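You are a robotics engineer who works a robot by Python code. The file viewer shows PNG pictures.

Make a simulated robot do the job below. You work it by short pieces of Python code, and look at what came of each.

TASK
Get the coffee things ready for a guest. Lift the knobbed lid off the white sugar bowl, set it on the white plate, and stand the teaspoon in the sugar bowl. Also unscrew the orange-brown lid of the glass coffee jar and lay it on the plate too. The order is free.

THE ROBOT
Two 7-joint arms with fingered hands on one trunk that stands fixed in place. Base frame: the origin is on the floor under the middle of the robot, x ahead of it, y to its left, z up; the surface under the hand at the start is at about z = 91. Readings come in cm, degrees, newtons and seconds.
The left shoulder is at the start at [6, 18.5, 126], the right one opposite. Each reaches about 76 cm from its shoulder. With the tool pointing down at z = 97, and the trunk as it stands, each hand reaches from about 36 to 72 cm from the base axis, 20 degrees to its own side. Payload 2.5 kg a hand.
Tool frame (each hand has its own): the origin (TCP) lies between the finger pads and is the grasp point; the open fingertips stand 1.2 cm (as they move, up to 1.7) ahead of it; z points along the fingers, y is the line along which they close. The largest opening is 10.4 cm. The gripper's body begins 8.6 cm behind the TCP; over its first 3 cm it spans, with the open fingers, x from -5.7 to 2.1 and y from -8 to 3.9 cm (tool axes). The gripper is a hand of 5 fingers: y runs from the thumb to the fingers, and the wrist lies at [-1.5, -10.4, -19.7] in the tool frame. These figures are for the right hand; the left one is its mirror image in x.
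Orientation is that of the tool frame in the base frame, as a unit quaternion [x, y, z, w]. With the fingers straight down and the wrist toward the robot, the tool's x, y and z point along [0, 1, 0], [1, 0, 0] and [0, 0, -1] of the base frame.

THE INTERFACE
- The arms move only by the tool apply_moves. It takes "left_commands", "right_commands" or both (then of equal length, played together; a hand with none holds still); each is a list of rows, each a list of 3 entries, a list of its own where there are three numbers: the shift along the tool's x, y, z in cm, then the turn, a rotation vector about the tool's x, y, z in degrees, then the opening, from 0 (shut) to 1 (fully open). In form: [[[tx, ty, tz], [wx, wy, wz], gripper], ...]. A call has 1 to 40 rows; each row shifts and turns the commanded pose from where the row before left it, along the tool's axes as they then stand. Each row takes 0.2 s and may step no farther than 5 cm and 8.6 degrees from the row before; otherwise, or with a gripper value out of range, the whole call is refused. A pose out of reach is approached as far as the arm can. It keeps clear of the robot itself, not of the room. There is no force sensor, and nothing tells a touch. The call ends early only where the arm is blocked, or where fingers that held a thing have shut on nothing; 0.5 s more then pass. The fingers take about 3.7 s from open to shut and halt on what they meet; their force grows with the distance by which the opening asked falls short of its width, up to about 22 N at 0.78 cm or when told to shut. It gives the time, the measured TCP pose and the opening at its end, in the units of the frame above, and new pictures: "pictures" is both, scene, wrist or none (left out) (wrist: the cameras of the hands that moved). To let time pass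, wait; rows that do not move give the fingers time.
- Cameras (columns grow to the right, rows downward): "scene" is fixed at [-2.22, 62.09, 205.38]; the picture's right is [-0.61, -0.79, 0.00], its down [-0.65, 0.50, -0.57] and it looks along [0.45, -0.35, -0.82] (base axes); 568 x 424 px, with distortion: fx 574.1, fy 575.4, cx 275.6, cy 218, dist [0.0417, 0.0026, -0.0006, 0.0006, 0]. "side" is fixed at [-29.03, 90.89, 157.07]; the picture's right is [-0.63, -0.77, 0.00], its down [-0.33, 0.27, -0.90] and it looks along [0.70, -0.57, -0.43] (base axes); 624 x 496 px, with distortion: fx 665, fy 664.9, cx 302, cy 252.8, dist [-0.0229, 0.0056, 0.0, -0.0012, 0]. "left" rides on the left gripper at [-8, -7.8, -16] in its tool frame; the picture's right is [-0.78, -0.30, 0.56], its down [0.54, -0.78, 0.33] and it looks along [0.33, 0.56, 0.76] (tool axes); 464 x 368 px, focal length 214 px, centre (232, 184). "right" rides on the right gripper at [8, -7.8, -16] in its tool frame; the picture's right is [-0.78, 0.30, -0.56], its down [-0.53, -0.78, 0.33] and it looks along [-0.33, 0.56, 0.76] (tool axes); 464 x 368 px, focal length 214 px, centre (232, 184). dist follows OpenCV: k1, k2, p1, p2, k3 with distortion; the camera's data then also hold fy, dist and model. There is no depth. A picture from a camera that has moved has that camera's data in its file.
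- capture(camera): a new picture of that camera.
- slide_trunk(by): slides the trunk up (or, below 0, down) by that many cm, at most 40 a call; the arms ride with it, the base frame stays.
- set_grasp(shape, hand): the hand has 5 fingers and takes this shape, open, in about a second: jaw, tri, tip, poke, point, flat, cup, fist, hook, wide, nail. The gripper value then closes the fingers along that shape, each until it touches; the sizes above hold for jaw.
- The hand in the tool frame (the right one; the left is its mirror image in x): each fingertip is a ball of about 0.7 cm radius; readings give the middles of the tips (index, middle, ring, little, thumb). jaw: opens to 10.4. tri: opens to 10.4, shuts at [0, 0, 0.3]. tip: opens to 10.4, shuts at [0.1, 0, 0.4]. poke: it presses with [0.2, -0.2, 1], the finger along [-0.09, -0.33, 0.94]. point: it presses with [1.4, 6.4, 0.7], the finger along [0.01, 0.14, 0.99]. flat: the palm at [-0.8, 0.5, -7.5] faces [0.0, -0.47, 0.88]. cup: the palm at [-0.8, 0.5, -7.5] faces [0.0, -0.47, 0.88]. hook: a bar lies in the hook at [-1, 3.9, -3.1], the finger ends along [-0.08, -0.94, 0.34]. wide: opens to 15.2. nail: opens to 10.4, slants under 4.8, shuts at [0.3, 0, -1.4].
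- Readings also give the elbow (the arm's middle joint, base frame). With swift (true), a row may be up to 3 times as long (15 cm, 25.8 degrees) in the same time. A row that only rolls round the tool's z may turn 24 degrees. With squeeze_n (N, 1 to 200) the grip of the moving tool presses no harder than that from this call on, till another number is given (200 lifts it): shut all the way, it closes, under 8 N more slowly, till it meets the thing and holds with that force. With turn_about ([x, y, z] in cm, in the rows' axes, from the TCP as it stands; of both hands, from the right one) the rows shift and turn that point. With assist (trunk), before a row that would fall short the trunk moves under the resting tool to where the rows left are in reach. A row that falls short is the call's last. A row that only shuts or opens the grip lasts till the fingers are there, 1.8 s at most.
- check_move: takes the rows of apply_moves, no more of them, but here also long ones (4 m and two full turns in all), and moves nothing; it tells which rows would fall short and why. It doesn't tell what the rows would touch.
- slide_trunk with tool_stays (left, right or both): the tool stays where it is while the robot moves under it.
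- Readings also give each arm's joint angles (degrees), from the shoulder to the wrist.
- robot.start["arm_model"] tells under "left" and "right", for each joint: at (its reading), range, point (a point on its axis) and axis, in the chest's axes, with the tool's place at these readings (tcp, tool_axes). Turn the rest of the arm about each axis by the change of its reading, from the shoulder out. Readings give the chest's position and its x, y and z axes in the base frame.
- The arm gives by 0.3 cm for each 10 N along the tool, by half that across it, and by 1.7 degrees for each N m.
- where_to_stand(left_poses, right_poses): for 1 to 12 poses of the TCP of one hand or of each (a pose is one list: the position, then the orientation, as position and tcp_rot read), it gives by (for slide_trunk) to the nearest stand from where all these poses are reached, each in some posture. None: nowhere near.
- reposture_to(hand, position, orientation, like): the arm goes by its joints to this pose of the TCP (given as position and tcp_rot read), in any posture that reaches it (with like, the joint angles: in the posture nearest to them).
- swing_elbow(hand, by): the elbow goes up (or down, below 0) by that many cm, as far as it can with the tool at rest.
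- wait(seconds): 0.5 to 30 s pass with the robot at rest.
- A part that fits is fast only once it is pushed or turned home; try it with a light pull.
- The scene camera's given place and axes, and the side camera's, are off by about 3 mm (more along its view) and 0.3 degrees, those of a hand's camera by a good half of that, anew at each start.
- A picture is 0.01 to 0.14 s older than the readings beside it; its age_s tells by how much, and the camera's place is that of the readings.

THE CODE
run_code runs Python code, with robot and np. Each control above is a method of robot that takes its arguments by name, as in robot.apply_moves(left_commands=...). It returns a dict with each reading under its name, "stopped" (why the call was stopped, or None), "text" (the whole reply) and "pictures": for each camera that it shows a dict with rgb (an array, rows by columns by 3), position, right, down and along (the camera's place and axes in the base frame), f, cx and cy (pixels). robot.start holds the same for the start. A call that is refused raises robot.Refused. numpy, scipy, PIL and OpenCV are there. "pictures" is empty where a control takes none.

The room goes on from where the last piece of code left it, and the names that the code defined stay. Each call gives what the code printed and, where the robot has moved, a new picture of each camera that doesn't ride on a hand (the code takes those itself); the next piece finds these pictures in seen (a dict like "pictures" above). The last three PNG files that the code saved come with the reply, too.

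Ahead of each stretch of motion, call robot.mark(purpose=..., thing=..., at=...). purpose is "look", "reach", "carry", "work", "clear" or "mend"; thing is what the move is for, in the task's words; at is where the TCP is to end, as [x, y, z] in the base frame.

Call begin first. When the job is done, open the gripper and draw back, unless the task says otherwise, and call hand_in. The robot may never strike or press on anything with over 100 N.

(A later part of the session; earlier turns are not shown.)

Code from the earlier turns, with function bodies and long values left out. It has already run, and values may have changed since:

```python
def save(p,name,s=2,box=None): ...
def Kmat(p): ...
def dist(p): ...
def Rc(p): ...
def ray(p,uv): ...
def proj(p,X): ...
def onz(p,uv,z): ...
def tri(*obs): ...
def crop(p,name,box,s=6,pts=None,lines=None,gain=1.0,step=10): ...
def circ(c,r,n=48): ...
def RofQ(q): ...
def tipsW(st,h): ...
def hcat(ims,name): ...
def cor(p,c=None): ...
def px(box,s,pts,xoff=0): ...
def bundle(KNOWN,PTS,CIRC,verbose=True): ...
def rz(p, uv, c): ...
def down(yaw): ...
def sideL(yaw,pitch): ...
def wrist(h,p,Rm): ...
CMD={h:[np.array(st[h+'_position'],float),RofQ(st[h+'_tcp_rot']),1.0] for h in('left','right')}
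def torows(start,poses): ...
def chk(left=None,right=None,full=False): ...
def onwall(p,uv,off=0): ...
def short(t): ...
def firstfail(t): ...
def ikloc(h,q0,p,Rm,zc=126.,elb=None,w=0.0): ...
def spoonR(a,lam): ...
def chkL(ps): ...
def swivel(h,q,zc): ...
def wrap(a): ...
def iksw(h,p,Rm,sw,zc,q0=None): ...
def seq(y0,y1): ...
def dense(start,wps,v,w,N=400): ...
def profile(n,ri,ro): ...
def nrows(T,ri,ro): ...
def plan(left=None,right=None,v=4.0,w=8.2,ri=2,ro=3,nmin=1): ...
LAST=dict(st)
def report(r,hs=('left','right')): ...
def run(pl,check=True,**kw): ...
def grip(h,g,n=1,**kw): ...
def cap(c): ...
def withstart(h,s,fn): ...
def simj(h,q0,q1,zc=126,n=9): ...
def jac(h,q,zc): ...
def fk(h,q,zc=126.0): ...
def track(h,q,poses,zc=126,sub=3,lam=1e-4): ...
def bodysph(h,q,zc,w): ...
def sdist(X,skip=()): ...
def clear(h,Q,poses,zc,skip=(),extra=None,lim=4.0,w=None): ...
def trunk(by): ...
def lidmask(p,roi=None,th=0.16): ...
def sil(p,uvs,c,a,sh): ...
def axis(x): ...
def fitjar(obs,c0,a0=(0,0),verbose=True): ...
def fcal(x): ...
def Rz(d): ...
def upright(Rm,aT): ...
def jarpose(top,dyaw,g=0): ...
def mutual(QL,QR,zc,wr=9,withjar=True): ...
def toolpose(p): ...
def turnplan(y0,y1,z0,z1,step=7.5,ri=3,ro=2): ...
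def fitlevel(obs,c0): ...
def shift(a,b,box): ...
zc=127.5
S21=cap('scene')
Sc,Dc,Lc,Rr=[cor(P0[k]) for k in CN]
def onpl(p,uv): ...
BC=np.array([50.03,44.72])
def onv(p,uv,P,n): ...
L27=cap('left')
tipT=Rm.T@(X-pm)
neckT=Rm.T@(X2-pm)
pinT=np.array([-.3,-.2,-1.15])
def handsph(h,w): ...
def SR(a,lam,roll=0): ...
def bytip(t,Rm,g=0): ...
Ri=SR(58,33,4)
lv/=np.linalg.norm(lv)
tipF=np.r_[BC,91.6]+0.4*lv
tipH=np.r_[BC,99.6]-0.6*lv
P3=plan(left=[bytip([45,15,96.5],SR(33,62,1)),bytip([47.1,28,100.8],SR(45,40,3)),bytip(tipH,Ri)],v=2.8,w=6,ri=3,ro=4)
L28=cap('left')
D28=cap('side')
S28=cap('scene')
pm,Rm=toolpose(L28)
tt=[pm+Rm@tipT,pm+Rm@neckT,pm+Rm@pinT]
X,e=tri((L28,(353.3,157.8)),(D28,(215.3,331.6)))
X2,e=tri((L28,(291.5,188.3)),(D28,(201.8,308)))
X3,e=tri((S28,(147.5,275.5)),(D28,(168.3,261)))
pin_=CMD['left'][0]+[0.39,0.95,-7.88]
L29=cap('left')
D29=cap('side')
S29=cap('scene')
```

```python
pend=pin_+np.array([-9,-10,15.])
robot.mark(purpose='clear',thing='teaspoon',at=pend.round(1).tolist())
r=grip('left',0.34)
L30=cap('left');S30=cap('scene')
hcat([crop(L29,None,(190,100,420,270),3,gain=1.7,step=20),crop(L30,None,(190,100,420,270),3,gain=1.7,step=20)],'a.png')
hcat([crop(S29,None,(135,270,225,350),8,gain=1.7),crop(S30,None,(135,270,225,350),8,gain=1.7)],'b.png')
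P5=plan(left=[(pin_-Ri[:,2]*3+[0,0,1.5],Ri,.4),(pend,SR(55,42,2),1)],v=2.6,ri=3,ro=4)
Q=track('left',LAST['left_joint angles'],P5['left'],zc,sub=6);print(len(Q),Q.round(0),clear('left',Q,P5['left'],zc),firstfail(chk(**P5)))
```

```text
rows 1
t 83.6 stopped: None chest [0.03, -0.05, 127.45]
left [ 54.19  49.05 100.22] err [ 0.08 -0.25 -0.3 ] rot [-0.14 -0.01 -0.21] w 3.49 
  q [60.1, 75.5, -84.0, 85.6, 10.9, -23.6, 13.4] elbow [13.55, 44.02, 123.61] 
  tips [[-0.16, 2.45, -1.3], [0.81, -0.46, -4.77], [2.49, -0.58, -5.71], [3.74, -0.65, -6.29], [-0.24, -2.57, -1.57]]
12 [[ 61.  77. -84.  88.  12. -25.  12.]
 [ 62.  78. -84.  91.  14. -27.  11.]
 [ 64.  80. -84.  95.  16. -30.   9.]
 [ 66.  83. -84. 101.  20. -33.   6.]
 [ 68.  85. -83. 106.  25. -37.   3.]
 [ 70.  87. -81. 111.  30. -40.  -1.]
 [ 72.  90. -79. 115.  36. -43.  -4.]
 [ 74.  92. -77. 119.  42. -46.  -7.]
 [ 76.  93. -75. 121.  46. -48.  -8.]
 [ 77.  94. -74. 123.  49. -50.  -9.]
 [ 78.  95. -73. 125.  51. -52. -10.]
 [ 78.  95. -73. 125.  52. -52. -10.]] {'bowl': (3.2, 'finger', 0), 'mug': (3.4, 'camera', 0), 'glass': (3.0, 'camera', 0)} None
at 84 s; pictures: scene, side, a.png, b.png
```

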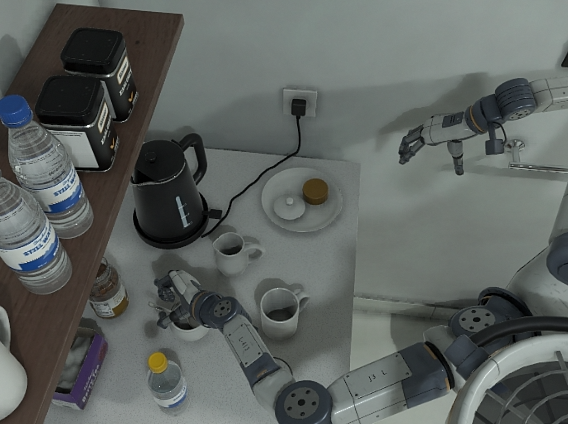

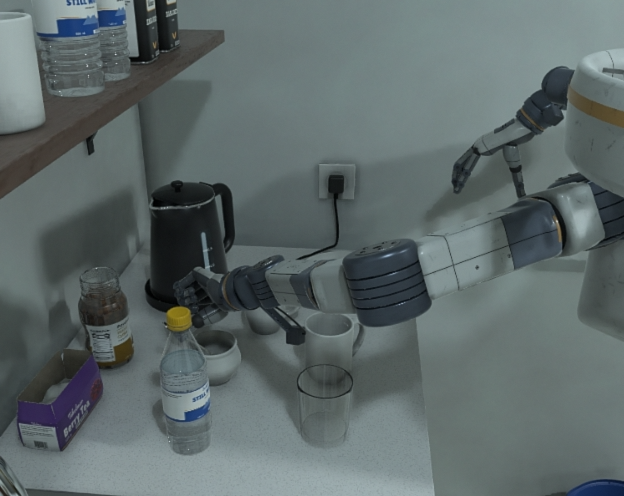

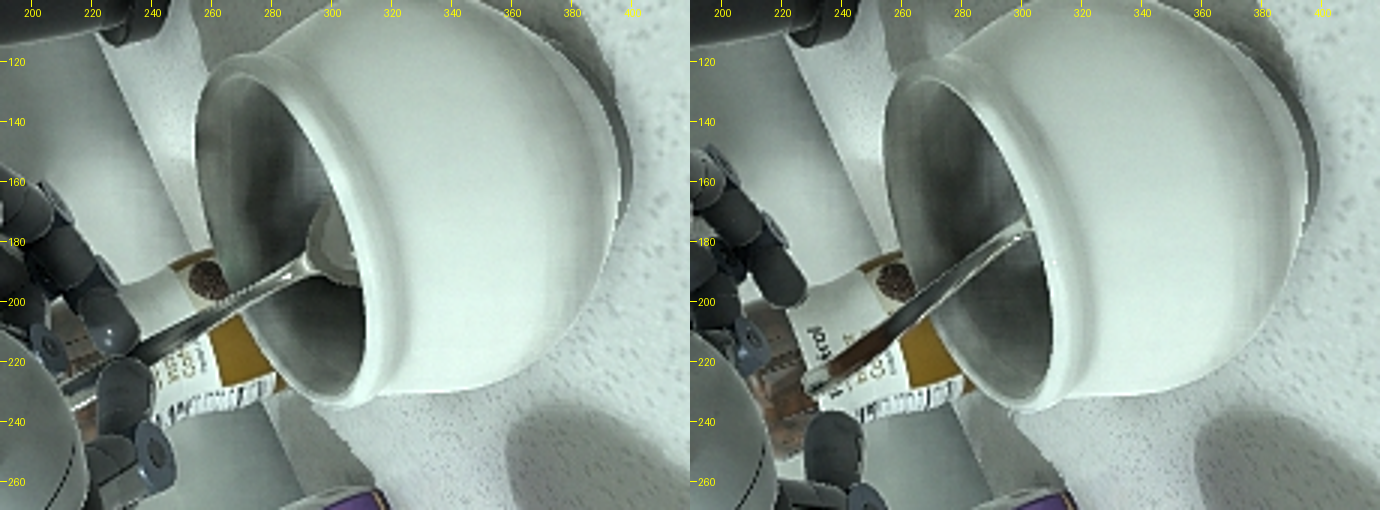

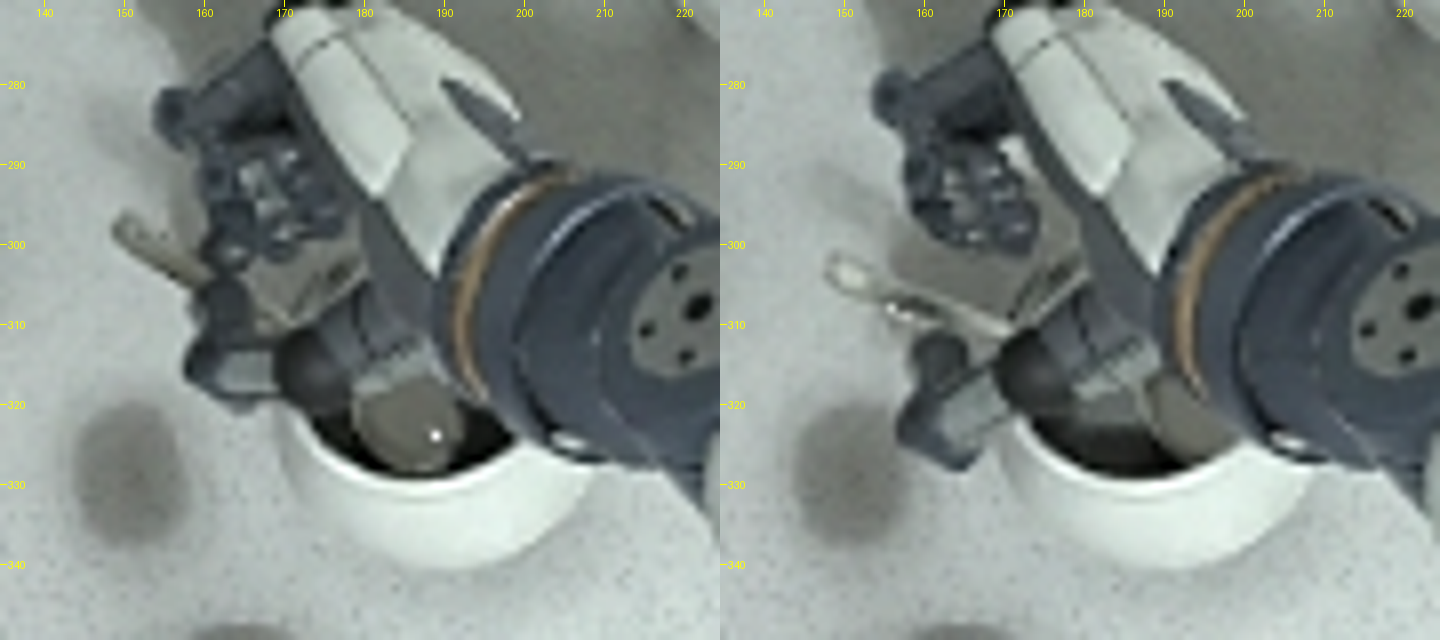

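```python
r=run(P5)
L31=cap('left');S31=cap('scene');D31=cap('side');R31=cap('right')
save(L31,'a.png')
hcat([crop(Dc,None,(0,230,410,470),2,gain=1.6,step=50),crop(D31,None,(0,230,410,470),2,gain=1.6,step=50)],'b.png')
hcat([crop(S31,None,(135,270,225,350),8,gain=1.7),crop(D31,None,(150,290,250,395),6,gain=1.8)],'c.png')
```

```text
rows 12
t 86.5 stopped: None chest [0.03, -0.05, 127.45]
left [ 45.38  38.81 115.42] err [ 0.27 -0.49 -0.1 ] rot [ 0.19  0.11 -0.29] w 10.0 
  q [75.7, 94.7, -70.6, 125.7, 51.6, -52.9, -9.3] elbow [5.48, 45.57, 128.5] 
  tips [[-0.01, 5.37, 0.36], [0.83, -0.47, -4.68], [2.48, -0.68, -5.49], [3.64, -0.79, -6.18], [-0.08, -6.01, 0.18]]
at 86 s; pictures: scene, side, a.png, b.png, c.png
```

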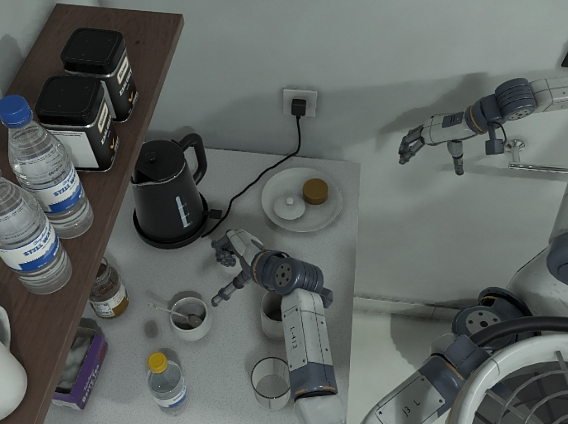

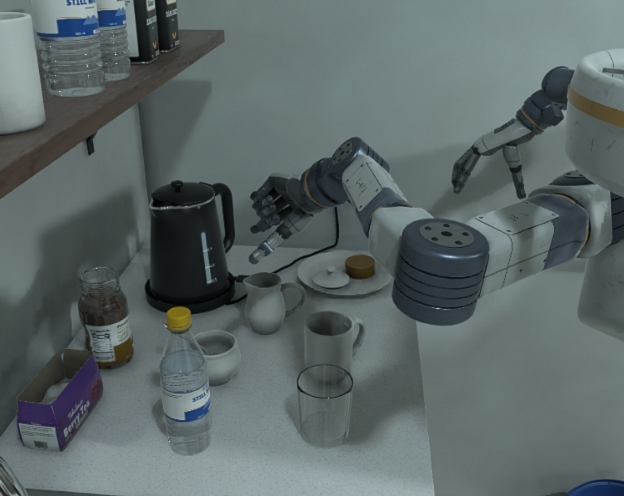

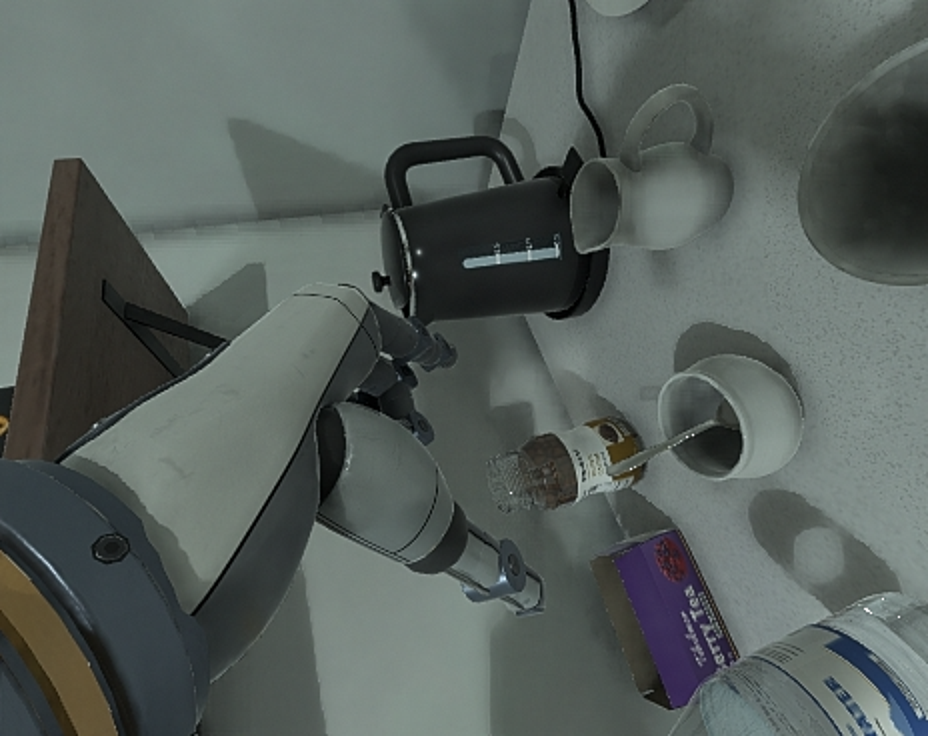

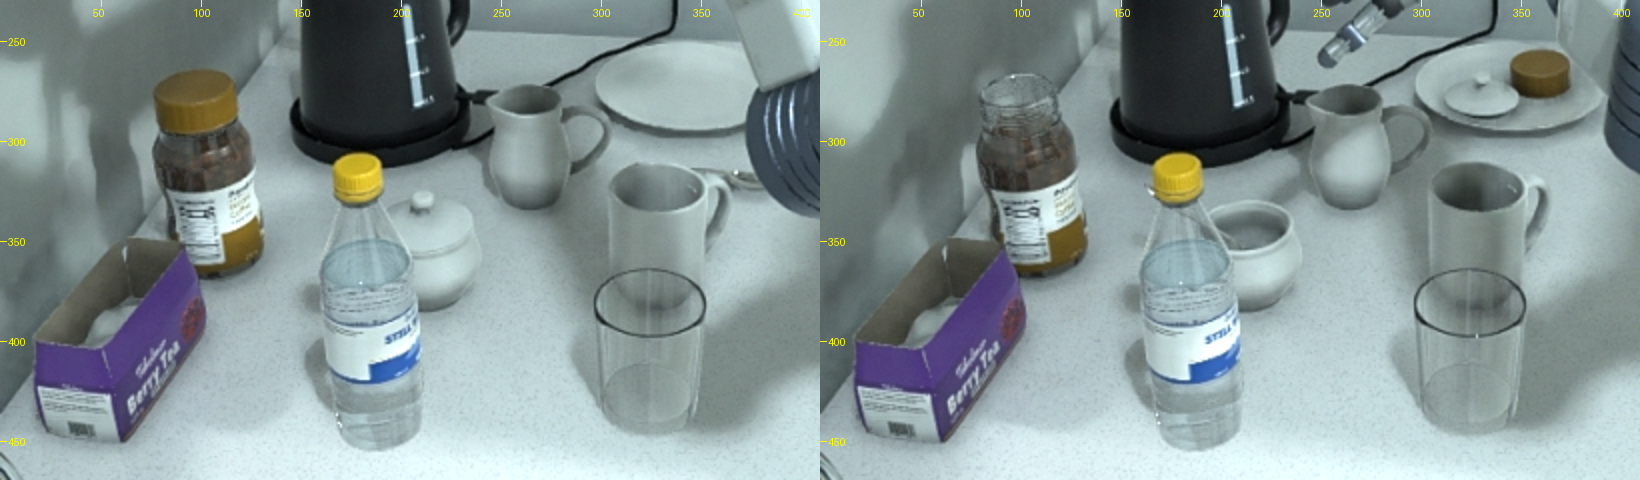

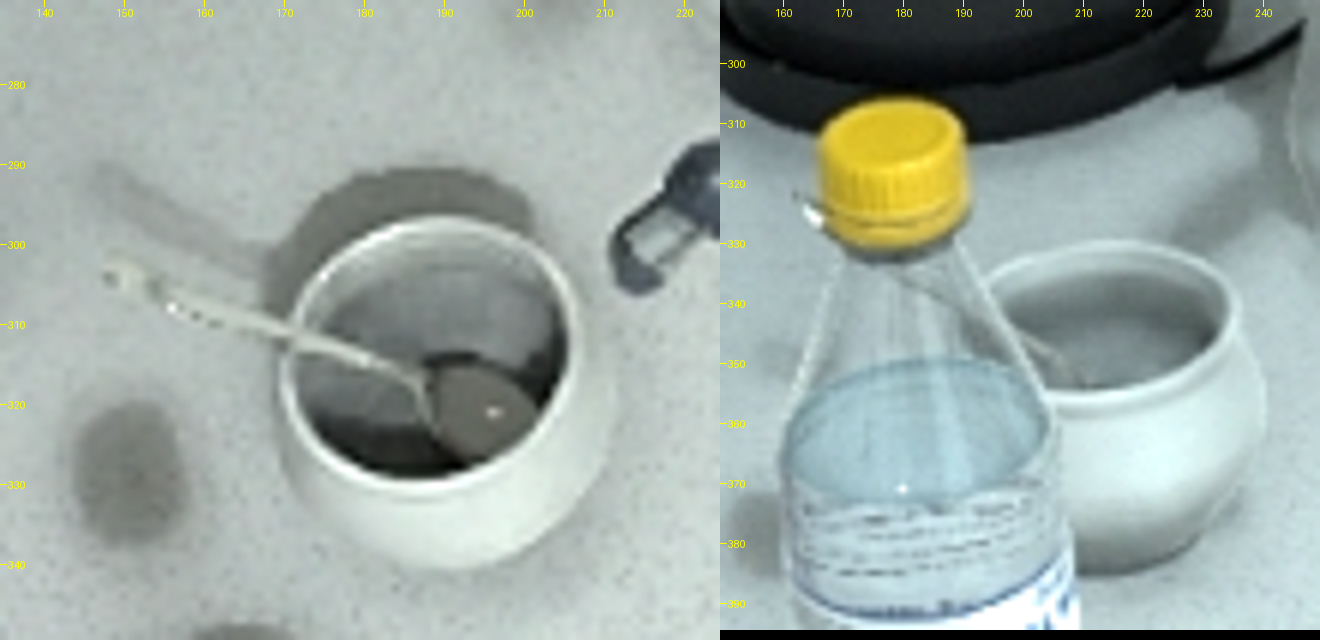

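```python
Xe,e=tri((S31,(147.6,302.6)),(D31,(162,321.5)),(L31,(303.5,235.8)));Xn,e2=tri((S31,(187,316.8)),(L31,(358.5,210.5)))
v=Xe-Xn;print(Xe,e,Xn,e2,np.linalg.norm(v),np.degrees(np.arccos(v[2]/np.linalg.norm(v))))
hcat([crop(Sc,None,(40,130,380,424),2,gain=1.5,step=50),crop(S31,None,(40,130,380,424),2,gain=1.5,step=50)],'a.png')
crop(R31,'b.png',(150,70,290,210),6,gain=1.7)
```

```text
[ 55.35  50.35 101.21] [0.08, 0.02, 0.06] [50.4  44.99 95.54] [0.1, 0.1] 9.240183980852324 52.147983856287915
at 86 s; pictures: a.png, b.png
```

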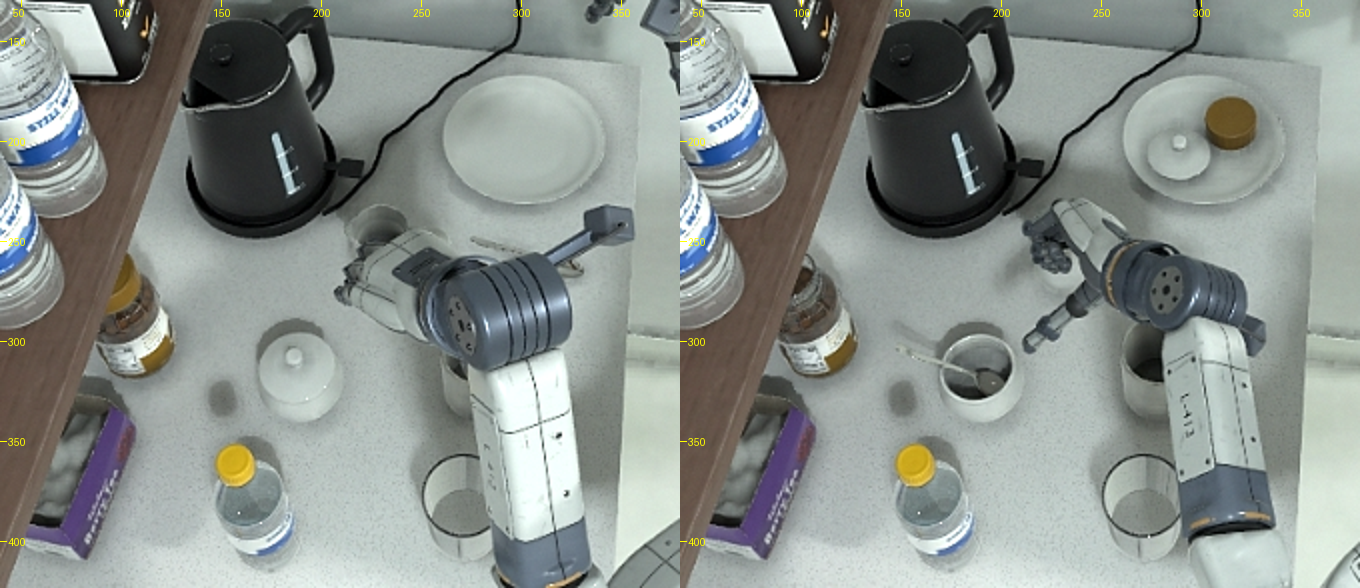

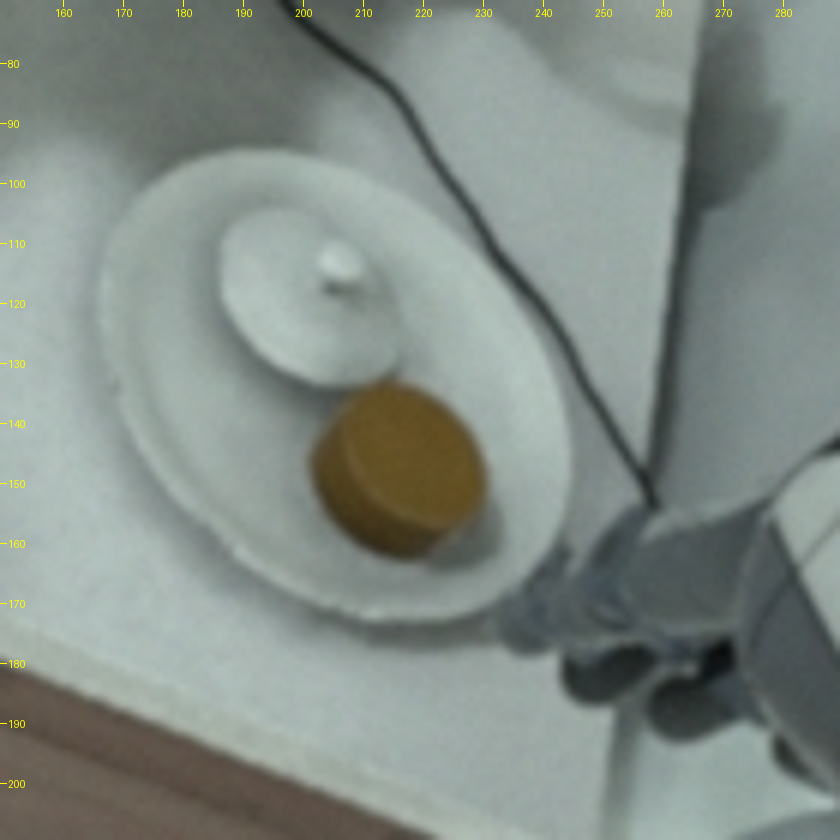

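Request:
hand_in()

```text
Handed in.
```

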